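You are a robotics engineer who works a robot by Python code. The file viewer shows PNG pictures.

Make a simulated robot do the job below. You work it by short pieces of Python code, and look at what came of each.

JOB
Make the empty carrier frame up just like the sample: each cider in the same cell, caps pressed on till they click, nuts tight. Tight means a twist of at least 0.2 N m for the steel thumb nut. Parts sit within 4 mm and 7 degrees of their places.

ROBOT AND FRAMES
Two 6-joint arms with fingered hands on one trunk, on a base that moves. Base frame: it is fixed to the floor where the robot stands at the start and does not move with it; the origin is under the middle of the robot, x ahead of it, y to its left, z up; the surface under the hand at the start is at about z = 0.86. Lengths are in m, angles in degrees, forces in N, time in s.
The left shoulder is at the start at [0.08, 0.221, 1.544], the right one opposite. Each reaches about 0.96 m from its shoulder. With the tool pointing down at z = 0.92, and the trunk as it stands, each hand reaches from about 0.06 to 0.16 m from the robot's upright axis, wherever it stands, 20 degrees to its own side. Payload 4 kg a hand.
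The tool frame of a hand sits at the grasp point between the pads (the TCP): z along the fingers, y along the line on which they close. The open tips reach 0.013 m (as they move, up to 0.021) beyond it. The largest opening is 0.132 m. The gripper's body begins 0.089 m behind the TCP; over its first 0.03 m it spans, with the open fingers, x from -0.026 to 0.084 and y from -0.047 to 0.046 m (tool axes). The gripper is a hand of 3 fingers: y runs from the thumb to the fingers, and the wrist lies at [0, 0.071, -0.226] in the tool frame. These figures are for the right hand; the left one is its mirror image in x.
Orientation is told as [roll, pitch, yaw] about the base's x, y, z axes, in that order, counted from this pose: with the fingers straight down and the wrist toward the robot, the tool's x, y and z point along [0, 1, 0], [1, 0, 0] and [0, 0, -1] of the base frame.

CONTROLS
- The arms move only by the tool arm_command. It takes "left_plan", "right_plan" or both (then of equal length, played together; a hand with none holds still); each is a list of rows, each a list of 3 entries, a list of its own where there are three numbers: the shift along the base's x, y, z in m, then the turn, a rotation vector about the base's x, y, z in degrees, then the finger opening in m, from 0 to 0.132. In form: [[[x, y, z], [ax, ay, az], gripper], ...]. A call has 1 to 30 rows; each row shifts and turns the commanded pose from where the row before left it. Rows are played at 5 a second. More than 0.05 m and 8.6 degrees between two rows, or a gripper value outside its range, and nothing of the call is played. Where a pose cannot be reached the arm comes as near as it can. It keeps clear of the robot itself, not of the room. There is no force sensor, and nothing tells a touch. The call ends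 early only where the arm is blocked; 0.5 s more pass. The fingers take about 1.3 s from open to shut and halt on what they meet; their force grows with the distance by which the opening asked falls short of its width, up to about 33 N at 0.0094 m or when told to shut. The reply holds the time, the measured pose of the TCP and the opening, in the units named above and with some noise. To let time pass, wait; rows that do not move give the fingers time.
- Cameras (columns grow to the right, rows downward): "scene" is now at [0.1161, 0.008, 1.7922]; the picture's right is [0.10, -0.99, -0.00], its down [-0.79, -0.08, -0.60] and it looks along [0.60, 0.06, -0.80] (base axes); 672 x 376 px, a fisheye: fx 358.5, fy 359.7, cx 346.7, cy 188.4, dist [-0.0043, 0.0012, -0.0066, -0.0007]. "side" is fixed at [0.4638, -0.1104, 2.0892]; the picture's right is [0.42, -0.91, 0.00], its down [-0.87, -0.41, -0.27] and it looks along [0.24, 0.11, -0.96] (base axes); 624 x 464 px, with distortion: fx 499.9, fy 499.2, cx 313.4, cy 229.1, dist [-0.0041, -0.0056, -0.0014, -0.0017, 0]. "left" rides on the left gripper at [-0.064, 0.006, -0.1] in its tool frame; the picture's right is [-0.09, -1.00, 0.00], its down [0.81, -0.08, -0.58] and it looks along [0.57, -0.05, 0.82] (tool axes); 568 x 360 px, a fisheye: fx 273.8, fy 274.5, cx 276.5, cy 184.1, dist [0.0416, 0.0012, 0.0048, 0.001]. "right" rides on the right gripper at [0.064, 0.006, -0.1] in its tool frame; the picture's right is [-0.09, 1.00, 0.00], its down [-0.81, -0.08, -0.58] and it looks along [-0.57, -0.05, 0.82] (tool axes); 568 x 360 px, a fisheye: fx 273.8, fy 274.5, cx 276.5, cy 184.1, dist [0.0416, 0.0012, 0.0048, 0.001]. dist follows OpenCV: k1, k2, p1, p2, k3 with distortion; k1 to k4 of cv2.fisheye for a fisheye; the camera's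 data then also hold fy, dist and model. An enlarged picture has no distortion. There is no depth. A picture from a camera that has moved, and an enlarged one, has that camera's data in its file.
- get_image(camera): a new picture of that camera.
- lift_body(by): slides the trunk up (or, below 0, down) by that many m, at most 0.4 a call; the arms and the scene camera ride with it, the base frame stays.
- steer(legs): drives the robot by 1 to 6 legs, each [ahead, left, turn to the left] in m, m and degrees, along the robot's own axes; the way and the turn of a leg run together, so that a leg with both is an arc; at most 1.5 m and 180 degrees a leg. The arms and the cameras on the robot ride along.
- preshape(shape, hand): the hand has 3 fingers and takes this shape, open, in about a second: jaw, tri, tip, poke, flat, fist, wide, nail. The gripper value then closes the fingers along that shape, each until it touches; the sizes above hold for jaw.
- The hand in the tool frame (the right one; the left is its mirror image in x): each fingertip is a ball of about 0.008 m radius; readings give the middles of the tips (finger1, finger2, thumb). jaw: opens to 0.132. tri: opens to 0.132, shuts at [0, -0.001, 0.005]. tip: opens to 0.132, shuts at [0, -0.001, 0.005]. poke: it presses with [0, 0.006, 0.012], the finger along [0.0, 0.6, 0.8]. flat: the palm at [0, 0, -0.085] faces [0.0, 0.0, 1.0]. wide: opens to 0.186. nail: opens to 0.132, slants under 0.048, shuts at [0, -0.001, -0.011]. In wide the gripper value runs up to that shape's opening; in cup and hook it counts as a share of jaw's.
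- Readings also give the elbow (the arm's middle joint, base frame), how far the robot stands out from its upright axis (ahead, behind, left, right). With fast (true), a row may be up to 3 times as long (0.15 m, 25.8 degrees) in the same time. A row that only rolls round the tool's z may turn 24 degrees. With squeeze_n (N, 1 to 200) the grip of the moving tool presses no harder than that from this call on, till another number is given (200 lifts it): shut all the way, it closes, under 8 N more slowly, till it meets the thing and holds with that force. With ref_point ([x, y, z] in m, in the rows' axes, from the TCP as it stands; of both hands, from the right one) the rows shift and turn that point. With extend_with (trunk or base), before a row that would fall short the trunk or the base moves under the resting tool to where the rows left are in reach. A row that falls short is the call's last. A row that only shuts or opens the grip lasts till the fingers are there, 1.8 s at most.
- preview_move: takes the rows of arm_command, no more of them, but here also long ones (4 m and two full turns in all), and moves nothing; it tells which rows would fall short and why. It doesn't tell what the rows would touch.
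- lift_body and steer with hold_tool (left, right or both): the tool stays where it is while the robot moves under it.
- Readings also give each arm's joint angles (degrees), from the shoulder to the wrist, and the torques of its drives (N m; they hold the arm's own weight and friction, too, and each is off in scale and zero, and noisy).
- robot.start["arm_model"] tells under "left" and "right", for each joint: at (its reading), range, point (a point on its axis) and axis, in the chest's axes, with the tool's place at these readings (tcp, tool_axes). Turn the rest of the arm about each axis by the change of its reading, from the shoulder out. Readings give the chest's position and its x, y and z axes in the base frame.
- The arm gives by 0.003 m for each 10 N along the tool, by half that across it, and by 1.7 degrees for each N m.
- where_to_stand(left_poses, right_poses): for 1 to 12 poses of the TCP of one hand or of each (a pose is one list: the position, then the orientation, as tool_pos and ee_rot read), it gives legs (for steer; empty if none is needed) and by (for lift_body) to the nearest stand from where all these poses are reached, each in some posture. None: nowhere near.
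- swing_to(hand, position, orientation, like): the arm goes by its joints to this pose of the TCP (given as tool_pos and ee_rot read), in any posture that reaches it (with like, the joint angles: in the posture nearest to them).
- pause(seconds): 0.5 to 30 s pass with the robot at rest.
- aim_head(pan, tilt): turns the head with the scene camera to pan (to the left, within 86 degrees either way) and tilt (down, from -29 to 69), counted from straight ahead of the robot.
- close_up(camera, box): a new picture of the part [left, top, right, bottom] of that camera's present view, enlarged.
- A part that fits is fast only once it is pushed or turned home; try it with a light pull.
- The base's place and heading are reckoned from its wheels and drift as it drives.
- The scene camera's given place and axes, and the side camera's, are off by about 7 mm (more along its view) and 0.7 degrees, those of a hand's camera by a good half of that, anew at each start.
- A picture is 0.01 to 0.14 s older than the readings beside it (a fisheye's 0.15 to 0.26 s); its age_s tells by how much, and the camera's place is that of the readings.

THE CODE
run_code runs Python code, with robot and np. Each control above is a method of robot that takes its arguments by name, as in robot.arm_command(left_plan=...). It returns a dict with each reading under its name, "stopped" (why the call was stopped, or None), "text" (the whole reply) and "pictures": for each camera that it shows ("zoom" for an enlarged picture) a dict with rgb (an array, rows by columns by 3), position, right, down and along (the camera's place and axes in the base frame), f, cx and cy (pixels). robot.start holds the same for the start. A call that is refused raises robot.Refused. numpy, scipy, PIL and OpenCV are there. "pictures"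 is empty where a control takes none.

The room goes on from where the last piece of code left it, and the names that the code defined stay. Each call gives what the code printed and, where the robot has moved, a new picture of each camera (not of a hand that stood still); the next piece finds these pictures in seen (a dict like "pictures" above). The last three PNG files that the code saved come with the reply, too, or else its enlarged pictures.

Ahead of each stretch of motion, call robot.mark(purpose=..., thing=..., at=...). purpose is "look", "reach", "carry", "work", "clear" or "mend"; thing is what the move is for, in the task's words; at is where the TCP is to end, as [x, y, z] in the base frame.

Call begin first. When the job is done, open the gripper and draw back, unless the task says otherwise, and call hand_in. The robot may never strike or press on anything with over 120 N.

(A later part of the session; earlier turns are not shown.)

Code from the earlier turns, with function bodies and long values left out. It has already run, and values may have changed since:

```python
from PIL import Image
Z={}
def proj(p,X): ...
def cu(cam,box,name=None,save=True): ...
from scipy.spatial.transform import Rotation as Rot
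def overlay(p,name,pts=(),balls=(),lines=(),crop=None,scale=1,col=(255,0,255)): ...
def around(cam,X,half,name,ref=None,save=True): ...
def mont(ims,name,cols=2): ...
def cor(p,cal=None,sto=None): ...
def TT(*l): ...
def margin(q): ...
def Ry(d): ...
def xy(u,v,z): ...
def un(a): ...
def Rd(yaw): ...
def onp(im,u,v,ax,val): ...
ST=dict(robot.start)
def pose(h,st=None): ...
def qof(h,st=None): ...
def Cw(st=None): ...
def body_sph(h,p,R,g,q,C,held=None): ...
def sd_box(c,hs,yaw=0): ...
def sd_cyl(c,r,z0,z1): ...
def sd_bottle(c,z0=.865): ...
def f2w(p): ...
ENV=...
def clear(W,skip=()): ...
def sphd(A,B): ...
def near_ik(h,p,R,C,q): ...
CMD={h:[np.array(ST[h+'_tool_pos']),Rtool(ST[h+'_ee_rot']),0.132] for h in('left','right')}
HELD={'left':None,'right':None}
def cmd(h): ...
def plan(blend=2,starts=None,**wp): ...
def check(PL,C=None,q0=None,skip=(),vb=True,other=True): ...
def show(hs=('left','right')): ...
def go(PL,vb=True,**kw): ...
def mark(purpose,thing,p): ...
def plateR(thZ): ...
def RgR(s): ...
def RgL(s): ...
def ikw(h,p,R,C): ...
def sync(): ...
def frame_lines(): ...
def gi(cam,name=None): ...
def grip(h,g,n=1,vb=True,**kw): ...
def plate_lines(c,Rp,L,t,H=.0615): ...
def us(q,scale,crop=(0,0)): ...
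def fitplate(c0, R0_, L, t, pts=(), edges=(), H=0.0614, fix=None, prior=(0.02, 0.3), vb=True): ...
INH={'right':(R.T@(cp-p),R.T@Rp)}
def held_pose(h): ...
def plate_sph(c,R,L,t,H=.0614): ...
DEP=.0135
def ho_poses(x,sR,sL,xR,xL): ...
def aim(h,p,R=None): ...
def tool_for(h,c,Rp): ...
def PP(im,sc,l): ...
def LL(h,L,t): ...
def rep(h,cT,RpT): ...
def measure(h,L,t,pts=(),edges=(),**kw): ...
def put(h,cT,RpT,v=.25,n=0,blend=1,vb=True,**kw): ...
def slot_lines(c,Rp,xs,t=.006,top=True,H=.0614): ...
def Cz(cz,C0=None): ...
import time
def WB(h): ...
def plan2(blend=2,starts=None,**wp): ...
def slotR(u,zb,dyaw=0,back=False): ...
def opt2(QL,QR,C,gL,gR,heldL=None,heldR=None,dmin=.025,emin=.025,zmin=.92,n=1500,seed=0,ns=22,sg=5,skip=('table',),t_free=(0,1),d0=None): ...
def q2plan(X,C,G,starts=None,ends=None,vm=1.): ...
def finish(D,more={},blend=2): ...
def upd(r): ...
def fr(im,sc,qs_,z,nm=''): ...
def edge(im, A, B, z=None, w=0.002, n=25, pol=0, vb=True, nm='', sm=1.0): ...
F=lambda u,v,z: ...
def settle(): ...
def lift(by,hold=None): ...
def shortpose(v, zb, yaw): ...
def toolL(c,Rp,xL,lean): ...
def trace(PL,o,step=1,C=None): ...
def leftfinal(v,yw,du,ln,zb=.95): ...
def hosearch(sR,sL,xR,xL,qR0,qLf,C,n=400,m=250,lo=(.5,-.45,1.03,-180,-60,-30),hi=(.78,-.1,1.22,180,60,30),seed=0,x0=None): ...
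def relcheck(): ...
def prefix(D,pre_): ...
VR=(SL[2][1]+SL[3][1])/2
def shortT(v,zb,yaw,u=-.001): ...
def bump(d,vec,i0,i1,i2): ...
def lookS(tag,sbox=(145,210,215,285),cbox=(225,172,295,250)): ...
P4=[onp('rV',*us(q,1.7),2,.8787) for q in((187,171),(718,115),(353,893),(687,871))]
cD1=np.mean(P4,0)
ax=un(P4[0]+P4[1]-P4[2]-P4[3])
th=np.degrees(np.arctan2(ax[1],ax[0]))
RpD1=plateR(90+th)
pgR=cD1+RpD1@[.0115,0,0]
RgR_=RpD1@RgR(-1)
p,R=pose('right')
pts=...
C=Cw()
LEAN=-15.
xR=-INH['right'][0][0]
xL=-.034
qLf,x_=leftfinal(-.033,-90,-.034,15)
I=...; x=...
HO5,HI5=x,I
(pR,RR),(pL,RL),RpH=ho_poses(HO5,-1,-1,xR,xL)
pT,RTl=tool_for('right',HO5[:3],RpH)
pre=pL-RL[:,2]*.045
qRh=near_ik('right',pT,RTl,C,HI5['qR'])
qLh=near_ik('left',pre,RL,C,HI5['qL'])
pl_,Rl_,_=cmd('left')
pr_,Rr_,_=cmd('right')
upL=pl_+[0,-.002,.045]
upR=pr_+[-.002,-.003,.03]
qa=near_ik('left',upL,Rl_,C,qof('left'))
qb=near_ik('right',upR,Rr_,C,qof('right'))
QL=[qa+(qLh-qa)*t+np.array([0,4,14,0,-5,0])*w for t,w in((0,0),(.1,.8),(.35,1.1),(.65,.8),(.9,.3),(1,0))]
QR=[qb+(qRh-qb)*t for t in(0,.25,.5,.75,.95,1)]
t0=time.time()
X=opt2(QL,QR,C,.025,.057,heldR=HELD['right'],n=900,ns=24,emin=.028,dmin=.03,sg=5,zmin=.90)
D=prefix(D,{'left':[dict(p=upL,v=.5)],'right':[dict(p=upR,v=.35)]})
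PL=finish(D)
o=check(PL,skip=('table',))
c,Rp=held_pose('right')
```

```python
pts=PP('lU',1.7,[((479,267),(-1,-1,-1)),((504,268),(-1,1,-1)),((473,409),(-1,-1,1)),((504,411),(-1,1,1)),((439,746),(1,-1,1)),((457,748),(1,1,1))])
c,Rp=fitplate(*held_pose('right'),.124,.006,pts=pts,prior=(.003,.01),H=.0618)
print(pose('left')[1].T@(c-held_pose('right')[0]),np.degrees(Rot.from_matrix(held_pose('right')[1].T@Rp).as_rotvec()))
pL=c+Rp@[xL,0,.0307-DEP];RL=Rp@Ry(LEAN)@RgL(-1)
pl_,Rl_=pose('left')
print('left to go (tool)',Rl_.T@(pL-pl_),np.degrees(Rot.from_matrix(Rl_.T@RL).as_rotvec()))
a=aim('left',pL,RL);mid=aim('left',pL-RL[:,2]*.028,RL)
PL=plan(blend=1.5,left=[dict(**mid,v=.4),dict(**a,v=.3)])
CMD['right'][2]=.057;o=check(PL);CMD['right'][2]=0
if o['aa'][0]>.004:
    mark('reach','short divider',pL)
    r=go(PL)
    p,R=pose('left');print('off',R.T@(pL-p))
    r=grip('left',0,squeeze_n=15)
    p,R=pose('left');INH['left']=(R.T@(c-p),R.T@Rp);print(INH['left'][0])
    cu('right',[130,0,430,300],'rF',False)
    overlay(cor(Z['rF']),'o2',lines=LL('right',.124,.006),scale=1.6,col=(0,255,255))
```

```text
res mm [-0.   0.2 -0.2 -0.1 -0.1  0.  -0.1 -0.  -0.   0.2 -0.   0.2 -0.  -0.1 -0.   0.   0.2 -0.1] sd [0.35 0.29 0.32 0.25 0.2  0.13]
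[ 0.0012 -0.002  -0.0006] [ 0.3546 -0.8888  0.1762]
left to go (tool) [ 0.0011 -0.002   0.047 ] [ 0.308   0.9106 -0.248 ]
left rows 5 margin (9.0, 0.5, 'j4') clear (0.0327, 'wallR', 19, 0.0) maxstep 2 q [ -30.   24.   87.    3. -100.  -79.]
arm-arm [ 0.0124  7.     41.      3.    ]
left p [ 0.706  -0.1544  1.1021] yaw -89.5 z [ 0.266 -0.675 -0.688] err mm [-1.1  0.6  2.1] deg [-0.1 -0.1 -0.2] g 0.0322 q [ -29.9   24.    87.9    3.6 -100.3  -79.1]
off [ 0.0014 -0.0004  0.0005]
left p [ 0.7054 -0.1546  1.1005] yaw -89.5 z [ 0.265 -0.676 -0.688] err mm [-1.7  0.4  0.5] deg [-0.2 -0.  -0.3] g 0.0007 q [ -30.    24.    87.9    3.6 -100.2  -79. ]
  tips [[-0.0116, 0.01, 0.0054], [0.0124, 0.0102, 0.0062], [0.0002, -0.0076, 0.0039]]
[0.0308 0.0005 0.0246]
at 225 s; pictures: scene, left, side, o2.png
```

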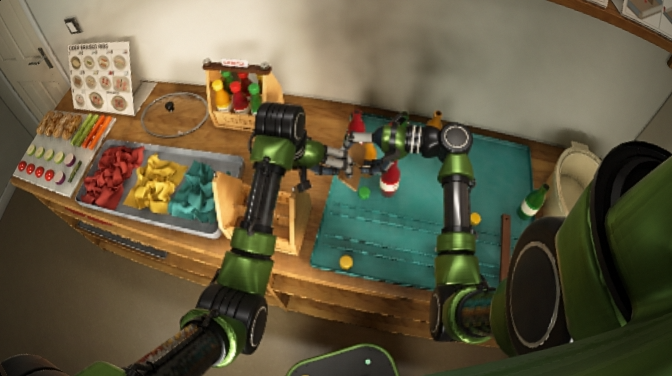

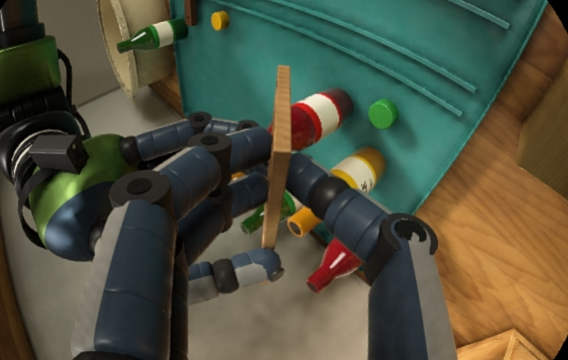

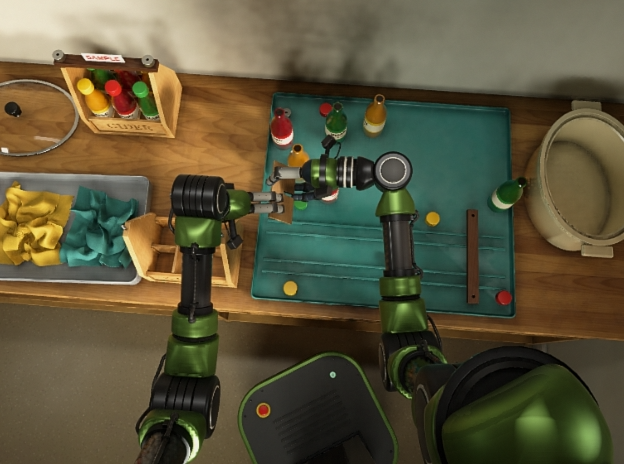

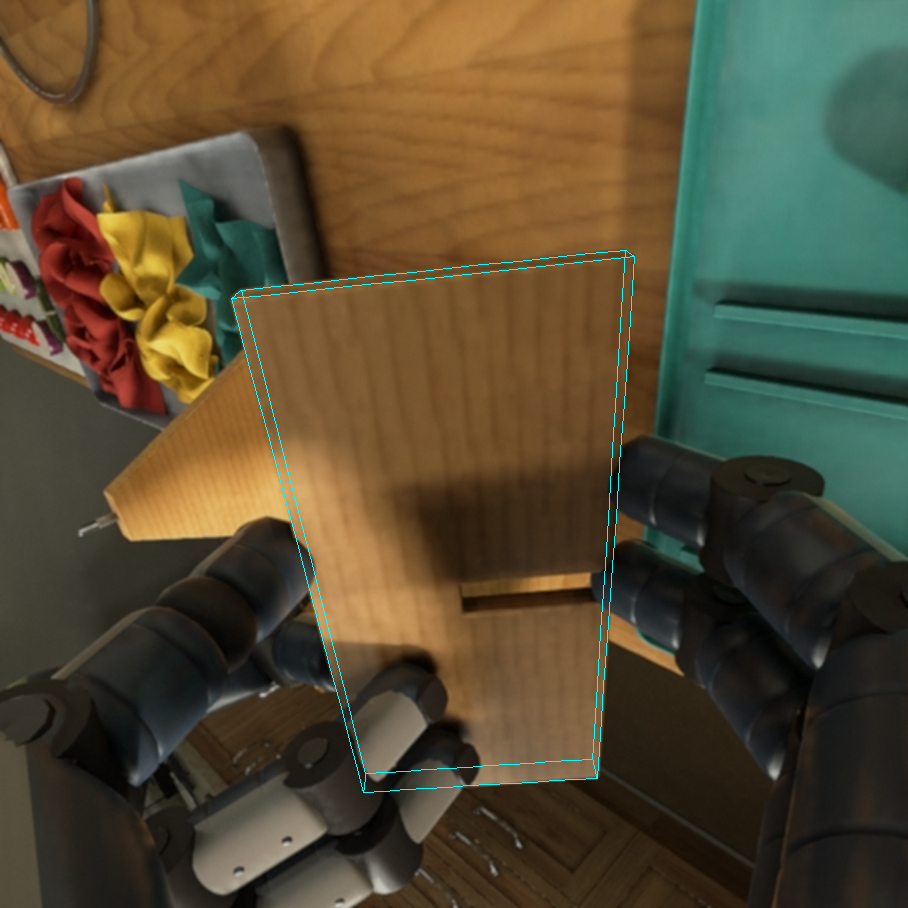

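```python
CAPS={'Y1':(.5712,-.1888),'G1':(.7889,-.1942),'R1':(1.058,-.240),'G2':(.5876,-.445),'Y2':(.7737,-.5295),'R2':(.5866,-.7061),'nut1':(.6543,-.4323),'nut2':(1.0385,-.1358)}
BOT={'bR1':(.8211,-.2606),'bY1':(.8731,-.1848),'bR2':(.9609,-.1344),'bG1':(.9868,-.2697),'bY2':(1.0145,-.3675),'bG2':(.8322,-.6972)}
CELL={n:f2w([u,v,0])[:2] for n,u,v in(('FL',-.0333,.066),('FM',-.0333,0),('FR',-.0333,-.066),('BL',.033,.066),('BM',.033,0),('BR',.033,-.066))}
def yr(h,p,C,mg=4):
    ys=np.arange(0,360,4);ok=[]
    for y in ys:
        s=[q for q in ikw(h,p,Rd(y),C) if q[4]<0];ok.append(bool(s) and margin(s[0])>mg and s[0][2]>22)
    r=[];n=len(ys)
    for i in range(n):
        if ok[i] and not ok[i-1]:
            j=i
            while ok[(j+1)%n]: j+=1
            r.append((int(ys[i]),int(ys[i]+4*(j-i))))
    return r
for cz in(1.583,1.543,1.46,1.38,1.32,1.27):
    CC=Cz(cz);print('chest',cz)
    print('  caps',{n:yr('right',[*p,.881],CC) for n,p in CAPS.items()})
    print('  bot ',{n:yr('right',[*p,1.03],CC) for n,p in BOT.items()})
    print('  cell',{n:yr('right',[*p,1.115],CC) for n,p in CELL.items() if n in('FL','FR','BL','BR')})
    print('  stud R',yr('right',[.6396,-.0509,1.105],CC),'L',yr('right',[.64,.1528,1.105],CC),' left hand R',yr('left',[.6396,-.0509,1.105],CC),'L',yr('left',[.64,.1528,1.105],CC))
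```

```text
chest 1.583
  caps {'Y1': [(96, 220), (236, 364)], 'G1': [(92, 200), (216, 324)], 'R1': [], 'G2': [(48, 172), (188, 308)], 'Y2': [(176, 520)], 'R2': [(140, 268), (356, 484)], 'nut1': [(52, 172), (188, 312)], 'nut2': []}
  bot  {'bR1': [(96, 188), (212, 308)], 'bY1': [(64, 196), (216, 348)], 'bR2': [(156, 196), (216, 256)], 'bG1': [(124, 184), (204, 264)], 'bY2': [(124, 176), (196, 248)], 'bG2': [(36, 140), (164, 268)]}
  cell {'FL': [(136, 232), (256, 356)], 'FR': [(152, 224), (252, 324)], 'BL': [(128, 228), (252, 352)], 'BR': [(140, 220), (248, 324)]}
  stud R [(148, 220), (248, 320)] L [(148, 232), (256, 340)]  left hand R [(92, 168), (192, 272)] L [(104, 188), (216, 300)]
chest 1.543
  caps {'Y1': [(112, 220), (236, 348)], 'G1': [(44, 200), (220, 376)], 'R1': [], 'G2': [(64, 172), (188, 296)], 'Y2': [(40, 160), (176, 300)], 'R2': [(12, 124), (140, 252)], 'nut1': [(64, 172), (192, 300)], 'nut2': []}
  bot  {'bR1': [(104, 188), (212, 296)], 'bY1': [(92, 196), (216, 320)], 'bR2': [(140, 196), (216, 272)], 'bG1': [(108, 184), (208, 280)], 'bY2': [(108, 176), (196, 264)], 'bG2': [(48, 140), (164, 256)]}
  cell {'FL': [(148, 232), (260, 344)], 'FR': [(160, 224), (252, 316)], 'BL': [(124, 228), (252, 352)], 'BR': [(148, 220), (248, 316)]}
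  stud R [(156, 220), (248, 312)] L [(136, 232), (256, 352)]  left hand R [(100, 168), (196, 264)] L [(116, 188), (216, 292)]
chest 1.46
  caps {'Y1': [(132, 220), (240, 324)], 'G1': [(96, 200), (220, 320)], 'R1': [], 'G2': [(84, 172), (188, 272)], 'Y2': [(64, 156), (180, 272)], 'R2': [(32, 120), (144, 228)], 'nut1': [(84, 172), (192, 276)], 'nut2': []}
  bot  {'bR1': [(120, 188), (216, 280)], 'bY1': [(116, 192), (220, 296)], 'bR2': [(116, 196), (220, 296)], 'bG1': [(84, 184), (208, 308)], 'bY2': [(84, 172), (200, 288)], 'bG2': [(68, 136), (164, 236)]}
  cell {'FL': [(164, 232), (260, 328)], 'FR': [(180, 224), (256, 300)], 'BL': [(152, 224), (256, 328)], 'BR': [(168, 216), (248, 300)]}
  stud R [(172, 216), (252, 292)] L [(144, 228), (260, 344)]  left hand R [(116, 164), (196, 244)] L [(132, 188), (220, 276)]
chest 1.38
  caps {'Y1': [(148, 216), (240, 308)], 'G1': [(116, 196), (220, 304)], 'R1': [(188, 188), (204, 204)], 'G2': [(100, 168), (188, 256)], 'Y2': [(84, 156), (180, 256)], 'R2': [(52, 120), (144, 212)], 'nut1': [(104, 172), (192, 260)], 'nut2': []}
  bot  {'bR1': [(140, 184), (216, 264)], 'bY1': [(132, 192), (220, 280)], 'bR2': [(100, 192), (220, 312)], 'bG1': [(100, 180), (208, 292)], 'bY2': [(84, 172), (200, 288)], 'bG2': [(84, 136), (168, 220)]}
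  cell {'FL': [(180, 228), (264, 312)], 'FR': [(212, 220), (260, 264)], 'BL': [(164, 224), (256, 316)], 'BR': [(188, 212), (252, 276)]}
  stud R [(204, 212), (252, 260)] L [(160, 228), (260, 328)]  left hand R [(140, 160), (200, 220)] L [(148, 184), (220, 256)]
chest 1.32
  caps {'Y1': [(160, 216), (244, 296)], 'G1': [(128, 196), (224, 292)], 'R1': [(152, 184), (208, 240)], 'G2': [(244, 244)], 'Y2': [(96, 152), (184, 240)], 'R2': [(64, 116), (144, 200)], 'nut1': [(116, 168), (196, 248)], 'nut2': [(184, 192), (212, 224)]}
  bot  {'bR1': [(156, 180), (220, 244)], 'bY1': [(144, 188), (224, 268)], 'bR2': [(112, 192), (220, 304)], 'bG1': [(112, 180), (212, 280)], 'bY2': [(100, 172), (200, 276)], 'bG2': [(96, 132), (168, 208)]}
  cell {'FL': [(192, 228), (264, 300)], 'FR': [], 'BL': [(176, 224), (256, 304)], 'BR': []}
  stud R [] L [(172, 228), (260, 316)]  left hand R [] L [(172, 180), (224, 232)]
chest 1.27
  caps {'Y1': [(176, 212), (244, 284)], 'G1': [(140, 192), (224, 280)], 'R1': [(140, 184), (208, 252)], 'G2': [], 'Y2': [(108, 152), (184, 232)], 'R2': [(76, 116), (148, 188)], 'nut1': [(128, 140), (224, 232)], 'nut2': [(164, 192), (216, 244)]}
  bot  {'bR1': [], 'bY1': [(156, 188), (224, 256)], 'bR2': [(120, 192), (224, 292)], 'bG1': [(120, 180), (212, 272)], 'bY2': [(108, 168), (204, 264)], 'bG2': [(116, 132), (172, 188)]}
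  cell {'FL': [(204, 224), (264, 284)], 'FR': [], 'BL': [(184, 220), (260, 296)], 'BR': []}
  stud R [] L [(180, 224), (264, 308)]  left hand R [] L []
at 225 s; pictures: none, as the robot has not moved
```

```python
ims=[]
sc=gi('scene');sd=gi('side')
for n in('bY1','bR1','bR2','bG1','bY2','bG2'):
    p=around('side',xy(*BOT[n],.92),24,'t_'+n,ref=sd,save=False);ims.append(Image.fromarray(p['rgb']).resize((480,357)))
mont(ims,'o1',3)
ims=[]
cu('scene',[195,50,290,135],'t_s',False);overlay(cor(Z['t_s']),'o2',scale=1.5)
cu('side',[50,45,190,145],'t_s2',False);overlay(cor(Z['t_s2']),'o3',scale=1.6)
print([k for k in Z.keys()])
```

```text
['s_sample', 'c_sample', 's_tray', 's_frame', 'c_frame', 'c_tray', 's_t1', 's_t2', 'c_t1', 'r0', 's_t3', 'c_t3', '0scene', '0right', '0left', '0side', 'r1', 'r2', 'r3', 'r4', 'l1', 's_sam2', 'c_sam2', 'l2', 'c_fr2', 'c_fr3', 's_fr2', 'c_low', 's_low', 's_t4', 'c_wall', 'l3', 'c_sam3', 'r5', 's_fr4', 'c_fr4', 'r6', 's_lh', 'c_lh', 'r7', 'r8', 'r9', 'l4', 'c_a', 'r10', 'l5', 's_h', 'c_h', 'l_h', 'r11', 'r12', 'r13', 's_now', 'r14', 'r15', 'r16', 'r17', 'r18', 's18', 'r19', 'r20', 'r21', 'r22', 'r23', 's23', 'l23', 'c23', 'r24', 'r25', 'l25', 'l26', 'c26', 'r27', 'c27', 'l27', 'l28', 's28', 'c28', 'l29', 'l30', 'l31', 'l32', 's32', 'c32', 'l33', 'l34', 'l35', 's35', 'c35', 'l36', 'l37', 'l38', 's38', 'l39', 's39', 'l40', 'l41', 's40', 'c40', 'l42', 's42', 'c42', 'l43', 's43', 'c43', 'r44', 's45', 'r45', 'r46', 'r47', 's47', 'r48', 'r49', 'l48', 'r50', 'r51', 'r52', 'r53', 'r54', 'r55', 'sideA', 'sceneA', 'rightA', 'rA', 'rB', 'rC', 'rD', 'lE', 'rE', 'lF', 'rF', 'lG', 'rG', 'cG', 'lH', 'sH', 'cH', 'sH2', 'cH2', 'lI', 'sI', 'cI', 'lI2', 't1', 't2', 't3', 't4', 't5', 't6', 't7', 'lJ', 'sJ', 'lK', 'sK', 'rM', 'sM', 'rN', 'rO', 'rP', 'rQ', 'rR',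 'rS', 'rT', 'lU', 'rU', 'cJ', 'cK', 'rV', 'rW', 'sU', 'sV', 'sW', 'lL', 'sL', 'cL', 'lW', 't_bY1', 't_bR1', 't_bR2', 't_bG1', 't_bY2', 't_bG2', 't_s', 't_s2']
at 225 s; pictures: o1.png, o2.png, o3.png
```

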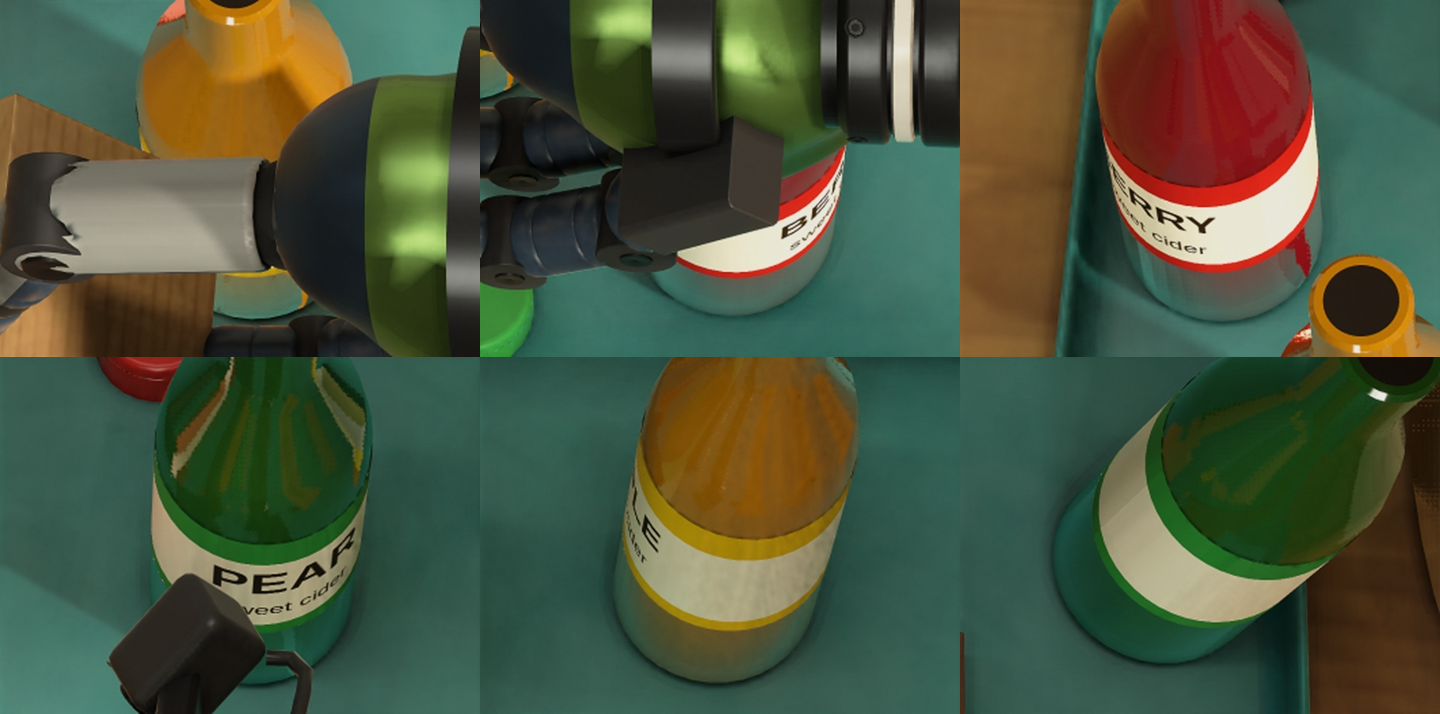

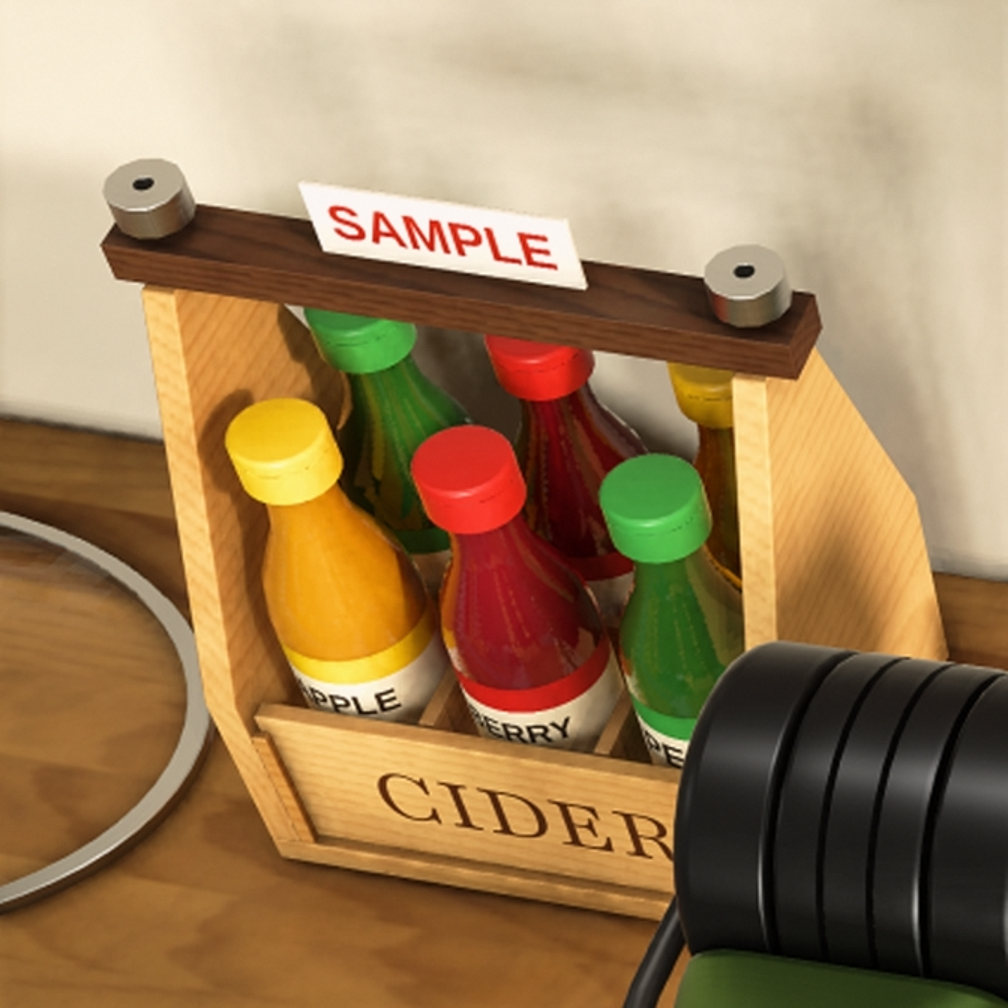

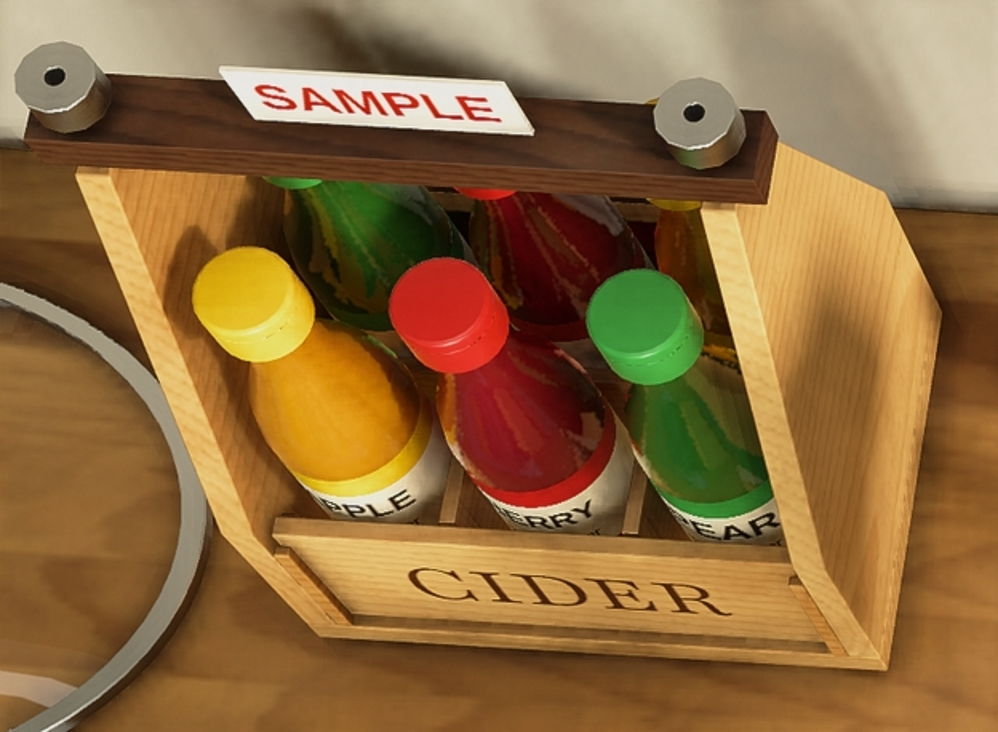

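```python
pc_,Rc_,_=cmd('right')
back=pc_-Rc_[:,2]*.03
mark('clear','short divider',back)
r=grip('right',.076,squeeze_n=200,vb=False)
HELD['right']=None;HELD['left']=plate_sph(*INH['left'],.124,.006)
PL=plan(blend=1,right=[dict(p=back,v=.45)])
r=go(PL);settle()
print(ST['left_fingertips'],ST['left_grip_width'])
cu('left',[215,40,345,300],'lG',False)
overlay(cor(Z['lG']),'o1',lines=LL('left',.124,.006),scale=1.7,col=(0,255,255))
sync();C=Cw();LEAN=0.
for n,p in CAPS.items(): ENV[n]=sd_cyl(p,.0168 if n[0]!='n' else .013,.865,.882)
ENV['handle']=sd_box([.6847,-.6295,.8798],(.117,.013,.007))
pA,RA=tool_for('left',*shortT(VR+.006,.995,-90,u=-.001));qA=near_ik('left',pA,RA,C,qLf);print(pA,qA,clear(body_sph('left',pA,RA,0,qA,C,HELD['left'])))
pC,RC=tool_for('left',*shortT(VR,.946,-90));print(near_ik('left',pC,RC,C,qLf))
pgR=np.array([*CAPS['Y1'],.881]);RgR_=Rd(270)
pRa=pgR+[0.004,-.003,.07];qRa=near_ik('right',pRa,RgR_,C,np.array([5,5,85,40,-80,110.]));print(qRa,clear(body_sph('right',pRa,RgR_,.08,qRa,C)))
a,b=qof('left'),qA;QL=[a+(b-a)*t+np.array([0,16,-10,0,0,0])*w for t,w in((0,0),(.1,.8),(.3,1.2),(.55,1.3),(.8,.8),(1,0))]
a,b=qof('right'),qRa;QR=[a+(b-a)*t+np.array([8,-6,6,0,0,0])*w for t,w in((0,0),(.1,.7),(.3,1.1),(.6,1),(.85,.5),(1,0))]
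t0=time.time();X=opt2(QL,QR,C,0.004,.07,heldL=HELD['left'],n=900,ns=20,emin=.028,dmin=.03,sg=5,zmin=.92);print(time.time()-t0)
D=q2plan(X,C,{'left':(0,0),'right':(.076,.056)},ends={'left':(pA,RA),'right':(pRa,RgR_)},vm=.8)
PL=finish(D,{'left':[dict(p=pC+[0,0,.02],R=RC,v=.4),dict(p=pC,R=RC,v=.3)],'right':[dict(p=pgR+[0,0,.04],v=.4)]});o=check(PL);trace(PL,o)
```

```text
right p [ 0.7518 -0.19    1.116 ] yaw -90.4 z [-0.016  0.707 -0.707] err mm [0.5 1.8 0.6] deg [-0.1 -0.   0.2] g 0.0756 q [ 25.3   4.  101.5  83.8 -86.5 106.7]
[[-0.0116, 0.01, 0.0054], [0.0118, 0.0094, 0.0061], [0.0002, -0.0076, 0.0039]] 0.0004
[0.6027 0.0246 1.0419] [-28.6773   7.3976 103.5945 -39.1658 -93.6562 -95.5981] (0.02894620048413923, 'wallR', 3)
[-29.4937   5.9813  97.0445 -39.3246 -87.9766 -89.9546]
[ -7.5329 -14.9669 112.5463  31.8221 -73.0254 125.5232] (0.0578630738890621, 'wallR', 19)
cost 27.7 (0.029, np.float64(1.003), np.float64(8.7)) (0.06, np.float64(0.952), np.float64(9.1)) d [ 24.  30.  45.  62.  76.  80.  78.  76.  82.  94. 107. 115. 117. 117. 118. 121. 123. 124. 123. 122.]
55.95952129364014
left rows 15 margin (11.1, 3.0, 'j4') clear (0.0102, 'divL', 44, 15.0) maxstep 6 q [-29.   6.  97. -39. -88. -90.]
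right rows 15 margin (21.7, 6.0, 'j2') clear (0.0315, 'Y1', 23, 14.0) maxstep 7 q [ -8. -15. 108.  32. -68. 124.]
arm-arm [ 0.0214  4.     23.      0.    ]
0 ('l', [0.707, -0.155, 1.1], '40 wallR', 1.066) ('r', [0.751, -0.192, 1.115], '63 bR1', 1.071) [ 0.021  4.    23.   ]
1 ('l', [0.707, -0.147, 1.101], '39 wallR', 1.066) ('r', [0.75, -0.198, 1.116], '63 bR1', 1.073) [ 0.023  5.    23.   ]
2 ('l', [0.708, -0.124, 1.103], '36 wallR', 1.064) ('r', [0.744, -0.214, 1.114], '64 bR1', 1.074) [ 0.038  5.    23.   ]
3 ('l', [0.711, -0.098, 1.103], '40 wallR', 1.061) ('r', [0.728, -0.229, 1.11], '76 bR1', 1.073) [ 0.067  5.    23.   ]
4 ('l', [0.718, -0.077, 1.1], '47 wallR', 1.056) ('r', [0.702, -0.227, 1.104], '98 bR1', 1.07) [ 0.079 13.    23.   ]
5 ('l', [0.725, -0.055, 1.096], '37 wallR', 1.052) ('r', [0.673, -0.215, 1.093], '115 wallR', 1.062) [ 0.082 11.    19.   ]
6 ('l', [0.726, -0.033, 1.091], '30 wallR', 1.047) ('r', [0.645, -0.208, 1.073], '101 wallR', 1.046) [ 0.098 11.    19.   ]
7 ('l', [0.716, -0.01, 1.083], '29 wallR', 1.038) ('r', [0.624, -0.203, 1.053], '88 wallR', 1.029) [ 0.114 11.    19.   ]
8 ('l', [0.693, 0.01, 1.075], '31 wallR', 1.028) ('r', [0.609, -0.197, 1.028], '75 wallR', 1.009) [ 0.12 11.   19.  ]
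9 ('l', [0.661, 0.022, 1.066], '28 wallR', 1.019) ('r', [0.596, -0.193, 1.0], '67 wallR', 0.984) [ 0.123 11.    19.   ]
10 ('l', [0.628, 0.026, 1.053], '30 wallR', 1.006) ('r', [0.584, -0.191, 0.972], '64 wallR', 0.958) [ 0.125 11.    18.   ]
11 ('l', [0.608, 0.024, 1.037], '25 wallR', 0.99) ('r', [0.576, -0.191, 0.948], '57 Y1', 0.936) [ 0.122 11.    17.   ]
12 ('l', [0.603, 0.02, 1.02], '21 wallR', 0.973) ('r', [0.573, -0.19, 0.931], '40 Y1', 0.918) [ 0.117 11.    17.   ]
13 ('l', [0.603, 0.019, 1.005], '17 wallR', 0.958) ('r', [0.571, -0.189, 0.922], '33 Y1', 0.91) [ 0.113 11.    17.   ]
14 ('l', [0.603, 0.019, 0.996], '13 divL', 0.949) ('r', [0.571, -0.189, 0.921], '31 Y1', 0.908) [ 0.109 11.    18.   ]
15 ('l', [0.603, 0.019, 0.993], '10 divL', 0.946) ('r', [0.571, -0.189, 0.921], '31 Y1', 0.908) [ 0.108 11.    18.   ]
at 227 s; pictures: scene, right, side, o1.png
```

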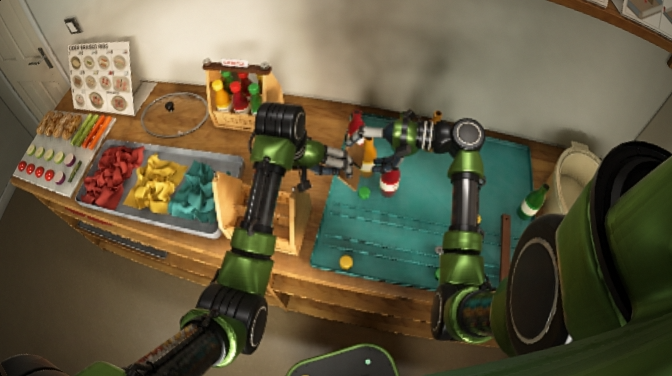

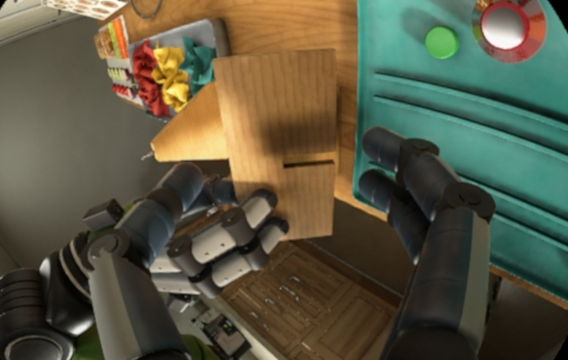

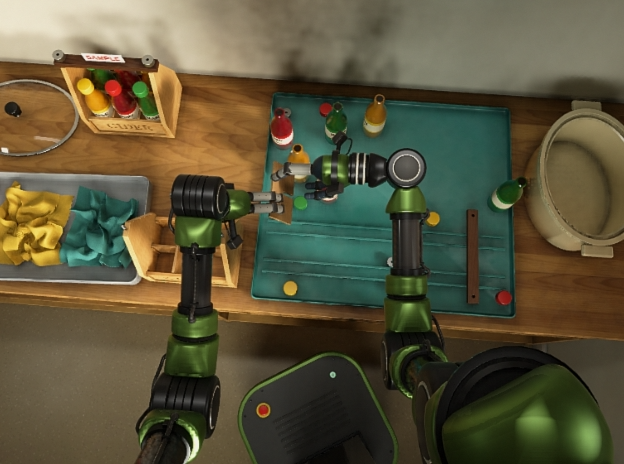

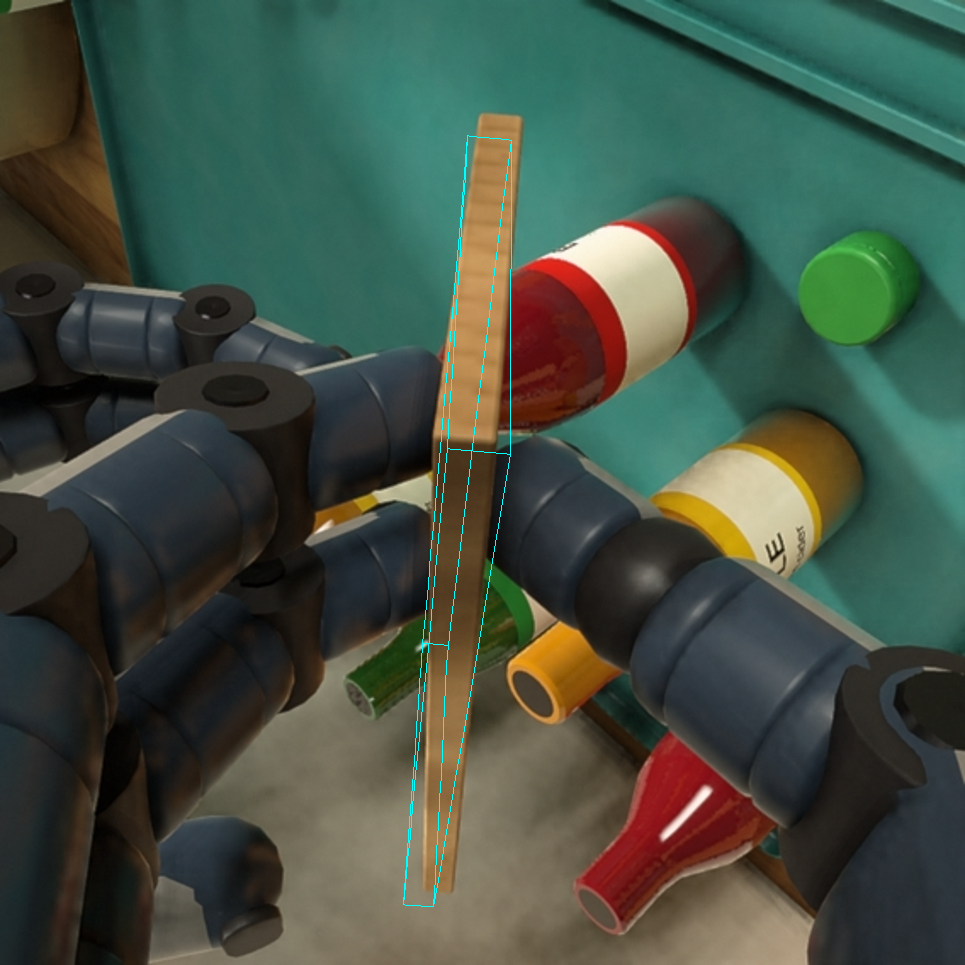

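```python
import inspect
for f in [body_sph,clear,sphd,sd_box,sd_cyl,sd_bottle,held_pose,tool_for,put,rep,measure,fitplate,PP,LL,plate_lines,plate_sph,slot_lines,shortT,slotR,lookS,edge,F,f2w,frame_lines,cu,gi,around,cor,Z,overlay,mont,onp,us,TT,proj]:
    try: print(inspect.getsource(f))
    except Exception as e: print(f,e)
print(ENV.keys())
print(HELD.keys(), {k:(None if v is None else np.shape(v)) for k,v in HELD.items()})
```

```text
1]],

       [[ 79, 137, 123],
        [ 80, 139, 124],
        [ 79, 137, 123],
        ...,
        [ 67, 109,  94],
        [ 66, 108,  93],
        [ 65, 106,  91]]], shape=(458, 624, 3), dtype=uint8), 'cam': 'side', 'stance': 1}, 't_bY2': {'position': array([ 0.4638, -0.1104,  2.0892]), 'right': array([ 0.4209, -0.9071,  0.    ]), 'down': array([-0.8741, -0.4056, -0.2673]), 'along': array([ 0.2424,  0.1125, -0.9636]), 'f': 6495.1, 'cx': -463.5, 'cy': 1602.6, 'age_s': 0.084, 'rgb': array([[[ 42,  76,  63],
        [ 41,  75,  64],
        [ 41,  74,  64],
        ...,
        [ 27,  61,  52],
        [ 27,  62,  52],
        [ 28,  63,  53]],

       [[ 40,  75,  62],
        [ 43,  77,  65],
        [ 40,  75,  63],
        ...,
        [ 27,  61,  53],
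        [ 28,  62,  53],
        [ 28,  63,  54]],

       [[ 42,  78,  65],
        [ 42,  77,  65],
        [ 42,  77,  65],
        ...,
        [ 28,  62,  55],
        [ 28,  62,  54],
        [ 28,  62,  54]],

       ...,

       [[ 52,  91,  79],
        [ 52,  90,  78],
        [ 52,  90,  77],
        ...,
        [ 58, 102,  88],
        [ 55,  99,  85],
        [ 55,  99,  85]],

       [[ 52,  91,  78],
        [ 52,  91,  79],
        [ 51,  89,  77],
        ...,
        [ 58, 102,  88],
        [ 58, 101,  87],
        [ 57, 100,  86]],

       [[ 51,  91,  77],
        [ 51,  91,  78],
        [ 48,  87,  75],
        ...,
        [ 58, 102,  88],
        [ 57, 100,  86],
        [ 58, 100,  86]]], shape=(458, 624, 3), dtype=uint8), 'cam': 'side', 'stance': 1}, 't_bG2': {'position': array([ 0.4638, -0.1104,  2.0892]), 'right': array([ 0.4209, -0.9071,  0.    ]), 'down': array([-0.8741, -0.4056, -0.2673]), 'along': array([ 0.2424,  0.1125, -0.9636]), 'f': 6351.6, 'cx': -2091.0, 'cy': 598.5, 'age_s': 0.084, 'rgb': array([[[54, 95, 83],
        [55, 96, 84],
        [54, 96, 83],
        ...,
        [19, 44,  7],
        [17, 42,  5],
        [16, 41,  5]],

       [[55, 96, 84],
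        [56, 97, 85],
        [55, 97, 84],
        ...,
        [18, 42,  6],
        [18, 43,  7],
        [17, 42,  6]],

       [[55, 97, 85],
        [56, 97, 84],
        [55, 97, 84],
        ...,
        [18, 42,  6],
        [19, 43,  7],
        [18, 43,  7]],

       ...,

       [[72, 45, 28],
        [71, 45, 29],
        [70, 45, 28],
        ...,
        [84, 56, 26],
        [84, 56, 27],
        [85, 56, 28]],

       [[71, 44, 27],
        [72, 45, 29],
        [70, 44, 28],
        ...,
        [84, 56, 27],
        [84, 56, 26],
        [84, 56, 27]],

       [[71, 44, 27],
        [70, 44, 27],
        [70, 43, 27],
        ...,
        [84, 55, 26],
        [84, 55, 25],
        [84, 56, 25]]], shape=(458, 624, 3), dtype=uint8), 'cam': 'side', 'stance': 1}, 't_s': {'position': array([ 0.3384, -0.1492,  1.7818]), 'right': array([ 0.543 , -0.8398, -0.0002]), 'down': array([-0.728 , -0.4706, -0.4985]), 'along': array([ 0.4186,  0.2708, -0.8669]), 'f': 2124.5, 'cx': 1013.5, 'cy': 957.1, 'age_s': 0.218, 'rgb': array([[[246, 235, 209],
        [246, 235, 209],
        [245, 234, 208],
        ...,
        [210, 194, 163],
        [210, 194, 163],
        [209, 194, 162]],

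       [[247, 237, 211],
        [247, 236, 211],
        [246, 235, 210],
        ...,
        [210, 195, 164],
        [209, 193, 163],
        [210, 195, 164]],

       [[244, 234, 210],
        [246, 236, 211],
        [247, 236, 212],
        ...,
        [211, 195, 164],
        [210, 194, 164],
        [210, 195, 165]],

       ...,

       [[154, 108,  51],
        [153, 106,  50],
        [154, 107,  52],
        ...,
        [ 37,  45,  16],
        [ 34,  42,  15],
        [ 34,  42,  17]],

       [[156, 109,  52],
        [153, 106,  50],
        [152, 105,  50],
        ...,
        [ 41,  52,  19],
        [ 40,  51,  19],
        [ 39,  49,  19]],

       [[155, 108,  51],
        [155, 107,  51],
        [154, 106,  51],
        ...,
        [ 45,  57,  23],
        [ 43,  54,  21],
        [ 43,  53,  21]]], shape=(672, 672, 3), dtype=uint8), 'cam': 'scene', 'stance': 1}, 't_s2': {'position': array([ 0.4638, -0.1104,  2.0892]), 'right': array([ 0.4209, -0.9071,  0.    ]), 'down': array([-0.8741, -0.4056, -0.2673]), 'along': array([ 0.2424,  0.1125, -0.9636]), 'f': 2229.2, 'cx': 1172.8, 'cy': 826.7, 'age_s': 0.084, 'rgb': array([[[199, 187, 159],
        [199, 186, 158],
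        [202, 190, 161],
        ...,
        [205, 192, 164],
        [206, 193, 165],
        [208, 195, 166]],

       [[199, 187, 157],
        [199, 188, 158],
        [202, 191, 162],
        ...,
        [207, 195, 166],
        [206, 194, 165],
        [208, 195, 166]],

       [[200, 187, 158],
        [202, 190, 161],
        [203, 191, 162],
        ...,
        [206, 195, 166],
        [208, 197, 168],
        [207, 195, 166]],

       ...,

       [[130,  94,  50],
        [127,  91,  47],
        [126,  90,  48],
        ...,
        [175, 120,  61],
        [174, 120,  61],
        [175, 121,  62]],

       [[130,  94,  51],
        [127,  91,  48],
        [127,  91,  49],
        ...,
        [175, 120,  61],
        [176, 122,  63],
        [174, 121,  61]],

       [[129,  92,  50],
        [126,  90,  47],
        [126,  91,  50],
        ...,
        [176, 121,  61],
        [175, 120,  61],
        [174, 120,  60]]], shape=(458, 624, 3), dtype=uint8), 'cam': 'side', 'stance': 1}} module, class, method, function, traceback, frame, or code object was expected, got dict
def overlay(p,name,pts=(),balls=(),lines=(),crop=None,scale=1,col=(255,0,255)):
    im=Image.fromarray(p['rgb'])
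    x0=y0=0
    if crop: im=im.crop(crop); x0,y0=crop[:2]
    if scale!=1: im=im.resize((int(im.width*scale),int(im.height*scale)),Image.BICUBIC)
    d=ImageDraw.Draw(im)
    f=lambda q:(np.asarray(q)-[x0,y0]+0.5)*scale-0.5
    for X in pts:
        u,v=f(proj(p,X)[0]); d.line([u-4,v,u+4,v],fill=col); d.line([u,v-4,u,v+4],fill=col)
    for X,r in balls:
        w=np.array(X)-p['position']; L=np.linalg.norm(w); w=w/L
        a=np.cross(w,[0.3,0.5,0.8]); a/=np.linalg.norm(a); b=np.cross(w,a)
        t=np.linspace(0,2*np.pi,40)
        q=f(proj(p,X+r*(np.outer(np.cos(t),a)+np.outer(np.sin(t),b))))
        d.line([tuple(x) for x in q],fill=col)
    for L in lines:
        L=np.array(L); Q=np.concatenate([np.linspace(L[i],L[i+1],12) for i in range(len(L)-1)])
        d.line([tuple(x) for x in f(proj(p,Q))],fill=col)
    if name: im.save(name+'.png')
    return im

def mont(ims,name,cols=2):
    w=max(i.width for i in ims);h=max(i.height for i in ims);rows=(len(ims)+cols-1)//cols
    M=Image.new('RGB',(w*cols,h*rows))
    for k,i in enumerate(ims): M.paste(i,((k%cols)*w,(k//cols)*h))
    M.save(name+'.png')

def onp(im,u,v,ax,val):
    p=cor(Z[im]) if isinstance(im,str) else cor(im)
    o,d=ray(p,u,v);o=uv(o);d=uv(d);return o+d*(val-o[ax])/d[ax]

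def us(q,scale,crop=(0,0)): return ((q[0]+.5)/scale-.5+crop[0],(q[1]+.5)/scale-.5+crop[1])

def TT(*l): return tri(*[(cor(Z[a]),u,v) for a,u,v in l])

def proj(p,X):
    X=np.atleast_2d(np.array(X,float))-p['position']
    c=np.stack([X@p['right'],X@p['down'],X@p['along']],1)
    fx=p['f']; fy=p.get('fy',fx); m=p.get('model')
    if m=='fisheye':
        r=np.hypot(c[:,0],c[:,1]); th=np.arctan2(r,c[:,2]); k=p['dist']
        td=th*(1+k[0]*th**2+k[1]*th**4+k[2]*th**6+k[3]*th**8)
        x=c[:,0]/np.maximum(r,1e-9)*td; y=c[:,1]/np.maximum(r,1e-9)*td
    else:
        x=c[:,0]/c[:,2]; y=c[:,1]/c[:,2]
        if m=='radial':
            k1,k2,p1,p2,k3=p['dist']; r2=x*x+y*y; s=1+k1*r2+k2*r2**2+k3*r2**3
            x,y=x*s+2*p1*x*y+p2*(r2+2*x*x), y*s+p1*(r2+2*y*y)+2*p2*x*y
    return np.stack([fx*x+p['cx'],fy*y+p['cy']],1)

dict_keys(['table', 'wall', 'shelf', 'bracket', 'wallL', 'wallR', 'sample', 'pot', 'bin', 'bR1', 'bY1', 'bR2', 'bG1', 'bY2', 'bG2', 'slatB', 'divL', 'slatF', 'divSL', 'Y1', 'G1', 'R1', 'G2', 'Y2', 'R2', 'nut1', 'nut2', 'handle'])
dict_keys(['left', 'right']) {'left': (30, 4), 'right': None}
at 227 s; pictures: none, as the robot has not moved
```

```python
measure('left',.124,.006,pts=PP('lG',1.7,[((479,114),(-1,-1,-1)),((523,116),(-1,1,-1)),((435,441),(-1,-1,1)),((497,445),(-1,1,1)),((424,890),(1,-1,1)),((453,892),(1,1,1))]),H=.0618)
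overlay(cor(Z['lG']),'o1',lines=LL('left',.124,.006),scale=1.7,col=(0,255,255))
show()
print(X,pA,pC,pgR,pRa,RgR_)
print({h:(len(L),L[-1][0],L[-1][2]) for h,L in PL.items()})
print({h:d.shape for h,d in D.items()})
```

```text
res mm [-0.1  0.  -0.1  0.1 -0.1  0.1 -0.1 -0.  -0.1  0.1  0.   0.1 -0.1 -0.  -0.1  0.1  0.1  0.1] sd [0.35 0.23 0.26 0.28 0.17 0.14]
in hand [ 0.0279 -0.0019  0.0247] turned by [2.38 1.59 2.28]
left p [ 0.7053 -0.1545  1.1006] yaw -89.4 z [ 0.265 -0.675 -0.688] err mm [-1.8  0.5  0.6] deg [-0.2  0.  -0.3] g 0.0004 q [ -30.    24.    87.9    3.6 -100.3  -79. ]
right p [ 0.7522 -0.1906  1.1157] yaw -90.4 z [-0.016  0.707 -0.707] err mm [0.8 1.2 0.3] deg [-0.1 -0.   0.2] g 0.0756 q [ 25.3   4.1 101.4  83.9 -86.6 106.6]
{'left': array([[ -30.    ,   24.    ,   87.9   ,    3.6   , -100.3   ,  -79.    ],
       [ -26.6535,   27.2237,   85.8   ,   -3.5195, -104.2688,  -85.0196],
       [ -26.7725,   29.1623,   82.8845,  -14.4081, -100.8636,  -88.4689],
       [ -26.3355,   26.538 ,   84.7563,  -24.2697,  -95.3613,  -94.2295],
       [ -25.787 ,   16.7741,   96.3648,  -31.1596,  -92.5477,  -99.1397],
       [ -28.6773,    7.3976,  103.5945,  -39.1658,  -93.6562,  -95.5981]]), 'right': array([[ 25.3   ,   4.1   , 101.4   ,  83.9   , -86.6   , 106.6   ],
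       [ 27.341 ,  -2.6983, 114.2568,  71.8801, -86.7241, 111.0197],
       [ 16.5885, -10.729 , 124.3998,  56.8868, -80.27  , 120.6675],
       [  7.314 , -15.6712, 125.6886,  46.307 , -78.0184, 121.381 ],
       [ -2.2561, -14.9812, 119.9592,  35.7968, -75.5563, 126.8942],
       [ -7.5329, -14.9669, 112.5463,  31.8221, -73.0254, 125.5232]])} [0.6027 0.0246 1.0419] [0.6027 0.0186 0.9929] [ 0.5712 -0.1888  0.881 ] [ 0.5752 -0.1918  0.951 ] [[ 1. -0.  0.]
 [-0. -1.  0.]
 [ 0.  0. -1.]]
{'left': (16, array([0.6027, 0.0186, 0.9929]), np.float64(0.0)), 'right': (16, array([ 0.5712, -0.1888,  0.921 ]), np.float64(0.056))}
{'left': (79, 8), 'right': (79, 8)}
at 227 s; pictures: o1.png
```

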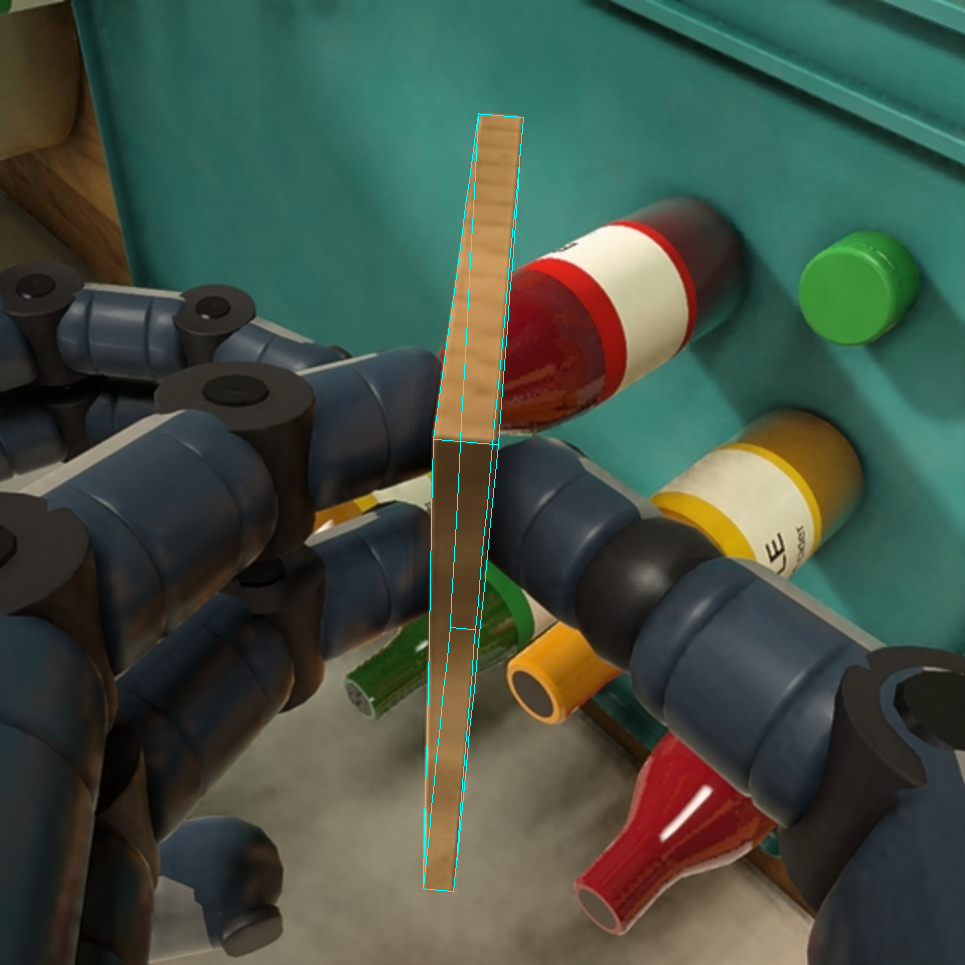

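```python
C=Cw()
pA,RA=tool_for('left',*shortT(VR+.006,.995,-90));pC,RC=tool_for('left',*shortT(VR,.946,-90))
print(pA,pC,RC.round(3))
D=q2plan(X,C,{'left':(0,0),'right':(.076,.056)},ends={'left':(pA,RA),'right':(pRa,RgR_)})
PL=finish(D,{'left':[dict(p=pC,R=RC,v=.5)],'right':[dict(p=pgR+[0,0,.04],R=RgR_,v=.5)]})
o=check(PL,skip=('table',));trace(PL,o)
```

```text
[0.605  0.0242 1.0419] [0.605  0.0182 0.9929] [[ 0.959 -0.043  0.278]
 [-0.029 -0.998 -0.056]
 [ 0.28   0.045 -0.959]]
left rows 12 margin (12.0, 2.5, 'j4') clear (0.0102, 'divL', 44, 12.0) maxstep 7 q [-28.   5.  98. -36. -85. -92.]
right rows 12 margin (21.7, 5.0, 'j2') clear (0.0315, 'Y1', 23, 11.5) maxstep 9 q [ -8. -15. 108.  32. -68. 124.]
arm-arm [ 0.0214  4.     23.      0.    ]
0 ('l', [0.707, -0.155, 1.1], '40 wallR', 1.06) ('r', [0.751, -0.192, 1.115], '63 bR1', 1.071) [ 0.021  4.    23.   ]
1 ('l', [0.707, -0.144, 1.101], '39 wallR', 1.06) ('r', [0.75, -0.2, 1.115], '63 bR1', 1.073) [ 0.023  5.    23.   ]
2 ('l', [0.709, -0.118, 1.103], '37 wallR', 1.058) ('r', [0.74, -0.219, 1.113], '67 bR1', 1.073) [ 0.044  5.    23.   ]
3 ('l', [0.715, -0.087, 1.101], '46 wallR', 1.054) ('r', [0.715, -0.228, 1.107], '87 bR1', 1.072) [ 0.073 13.    23.   ]
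4 ('l', [0.724, -0.061, 1.097], '37 wallR', 1.049) ('r', [0.68, -0.218, 1.095], '116 bR1', 1.064) [ 0.081 11.    19.   ]
5 ('l', [0.726, -0.032, 1.09], '27 wallR', 1.043) ('r', [0.646, -0.208, 1.073], '101 wallR', 1.047) [ 0.099 11.    19.   ]
6 ('l', [0.71, -0.005, 1.081], '31 wallR', 1.035) ('r', [0.62, -0.202, 1.045], '83 wallR', 1.023) [ 0.117 11.    19.   ]
7 ('l', [0.677, 0.017, 1.07], '29 wallR', 1.023) ('r', [0.602, -0.195, 1.013], '71 wallR', 0.995) [ 0.123 11.    19.   ]
8 ('l', [0.637, 0.025, 1.055], '30 wallR', 1.009) ('r', [0.587, -0.192, 0.978], '65 wallR', 0.963) [ 0.127 12.    19.   ]
9 ('l', [0.611, 0.024, 1.036], '27 wallR', 0.989) ('r', [0.576, -0.191, 0.948], '56 Y1', 0.935) [ 0.125 11.    17.   ]
10 ('l', [0.605, 0.021, 1.015], '22 wallR', 0.968) ('r', [0.572, -0.19, 0.928], '38 Y1', 0.916) [ 0.119 11.    17.   ]
11 ('l', [0.605, 0.019, 0.999], '16 divL', 0.952) ('r', [0.571, -0.189, 0.921], '32 Y1', 0.909) [ 0.113 11.    18.   ]
12 ('l', [0.605, 0.018, 0.993], '10 divL', 0.946) ('r', [0.571, -0.189, 0.921], '31 Y1', 0.909) [ 0.11 11.   18.  ]
at 227 s; pictures: none, as the robot has not moved
```

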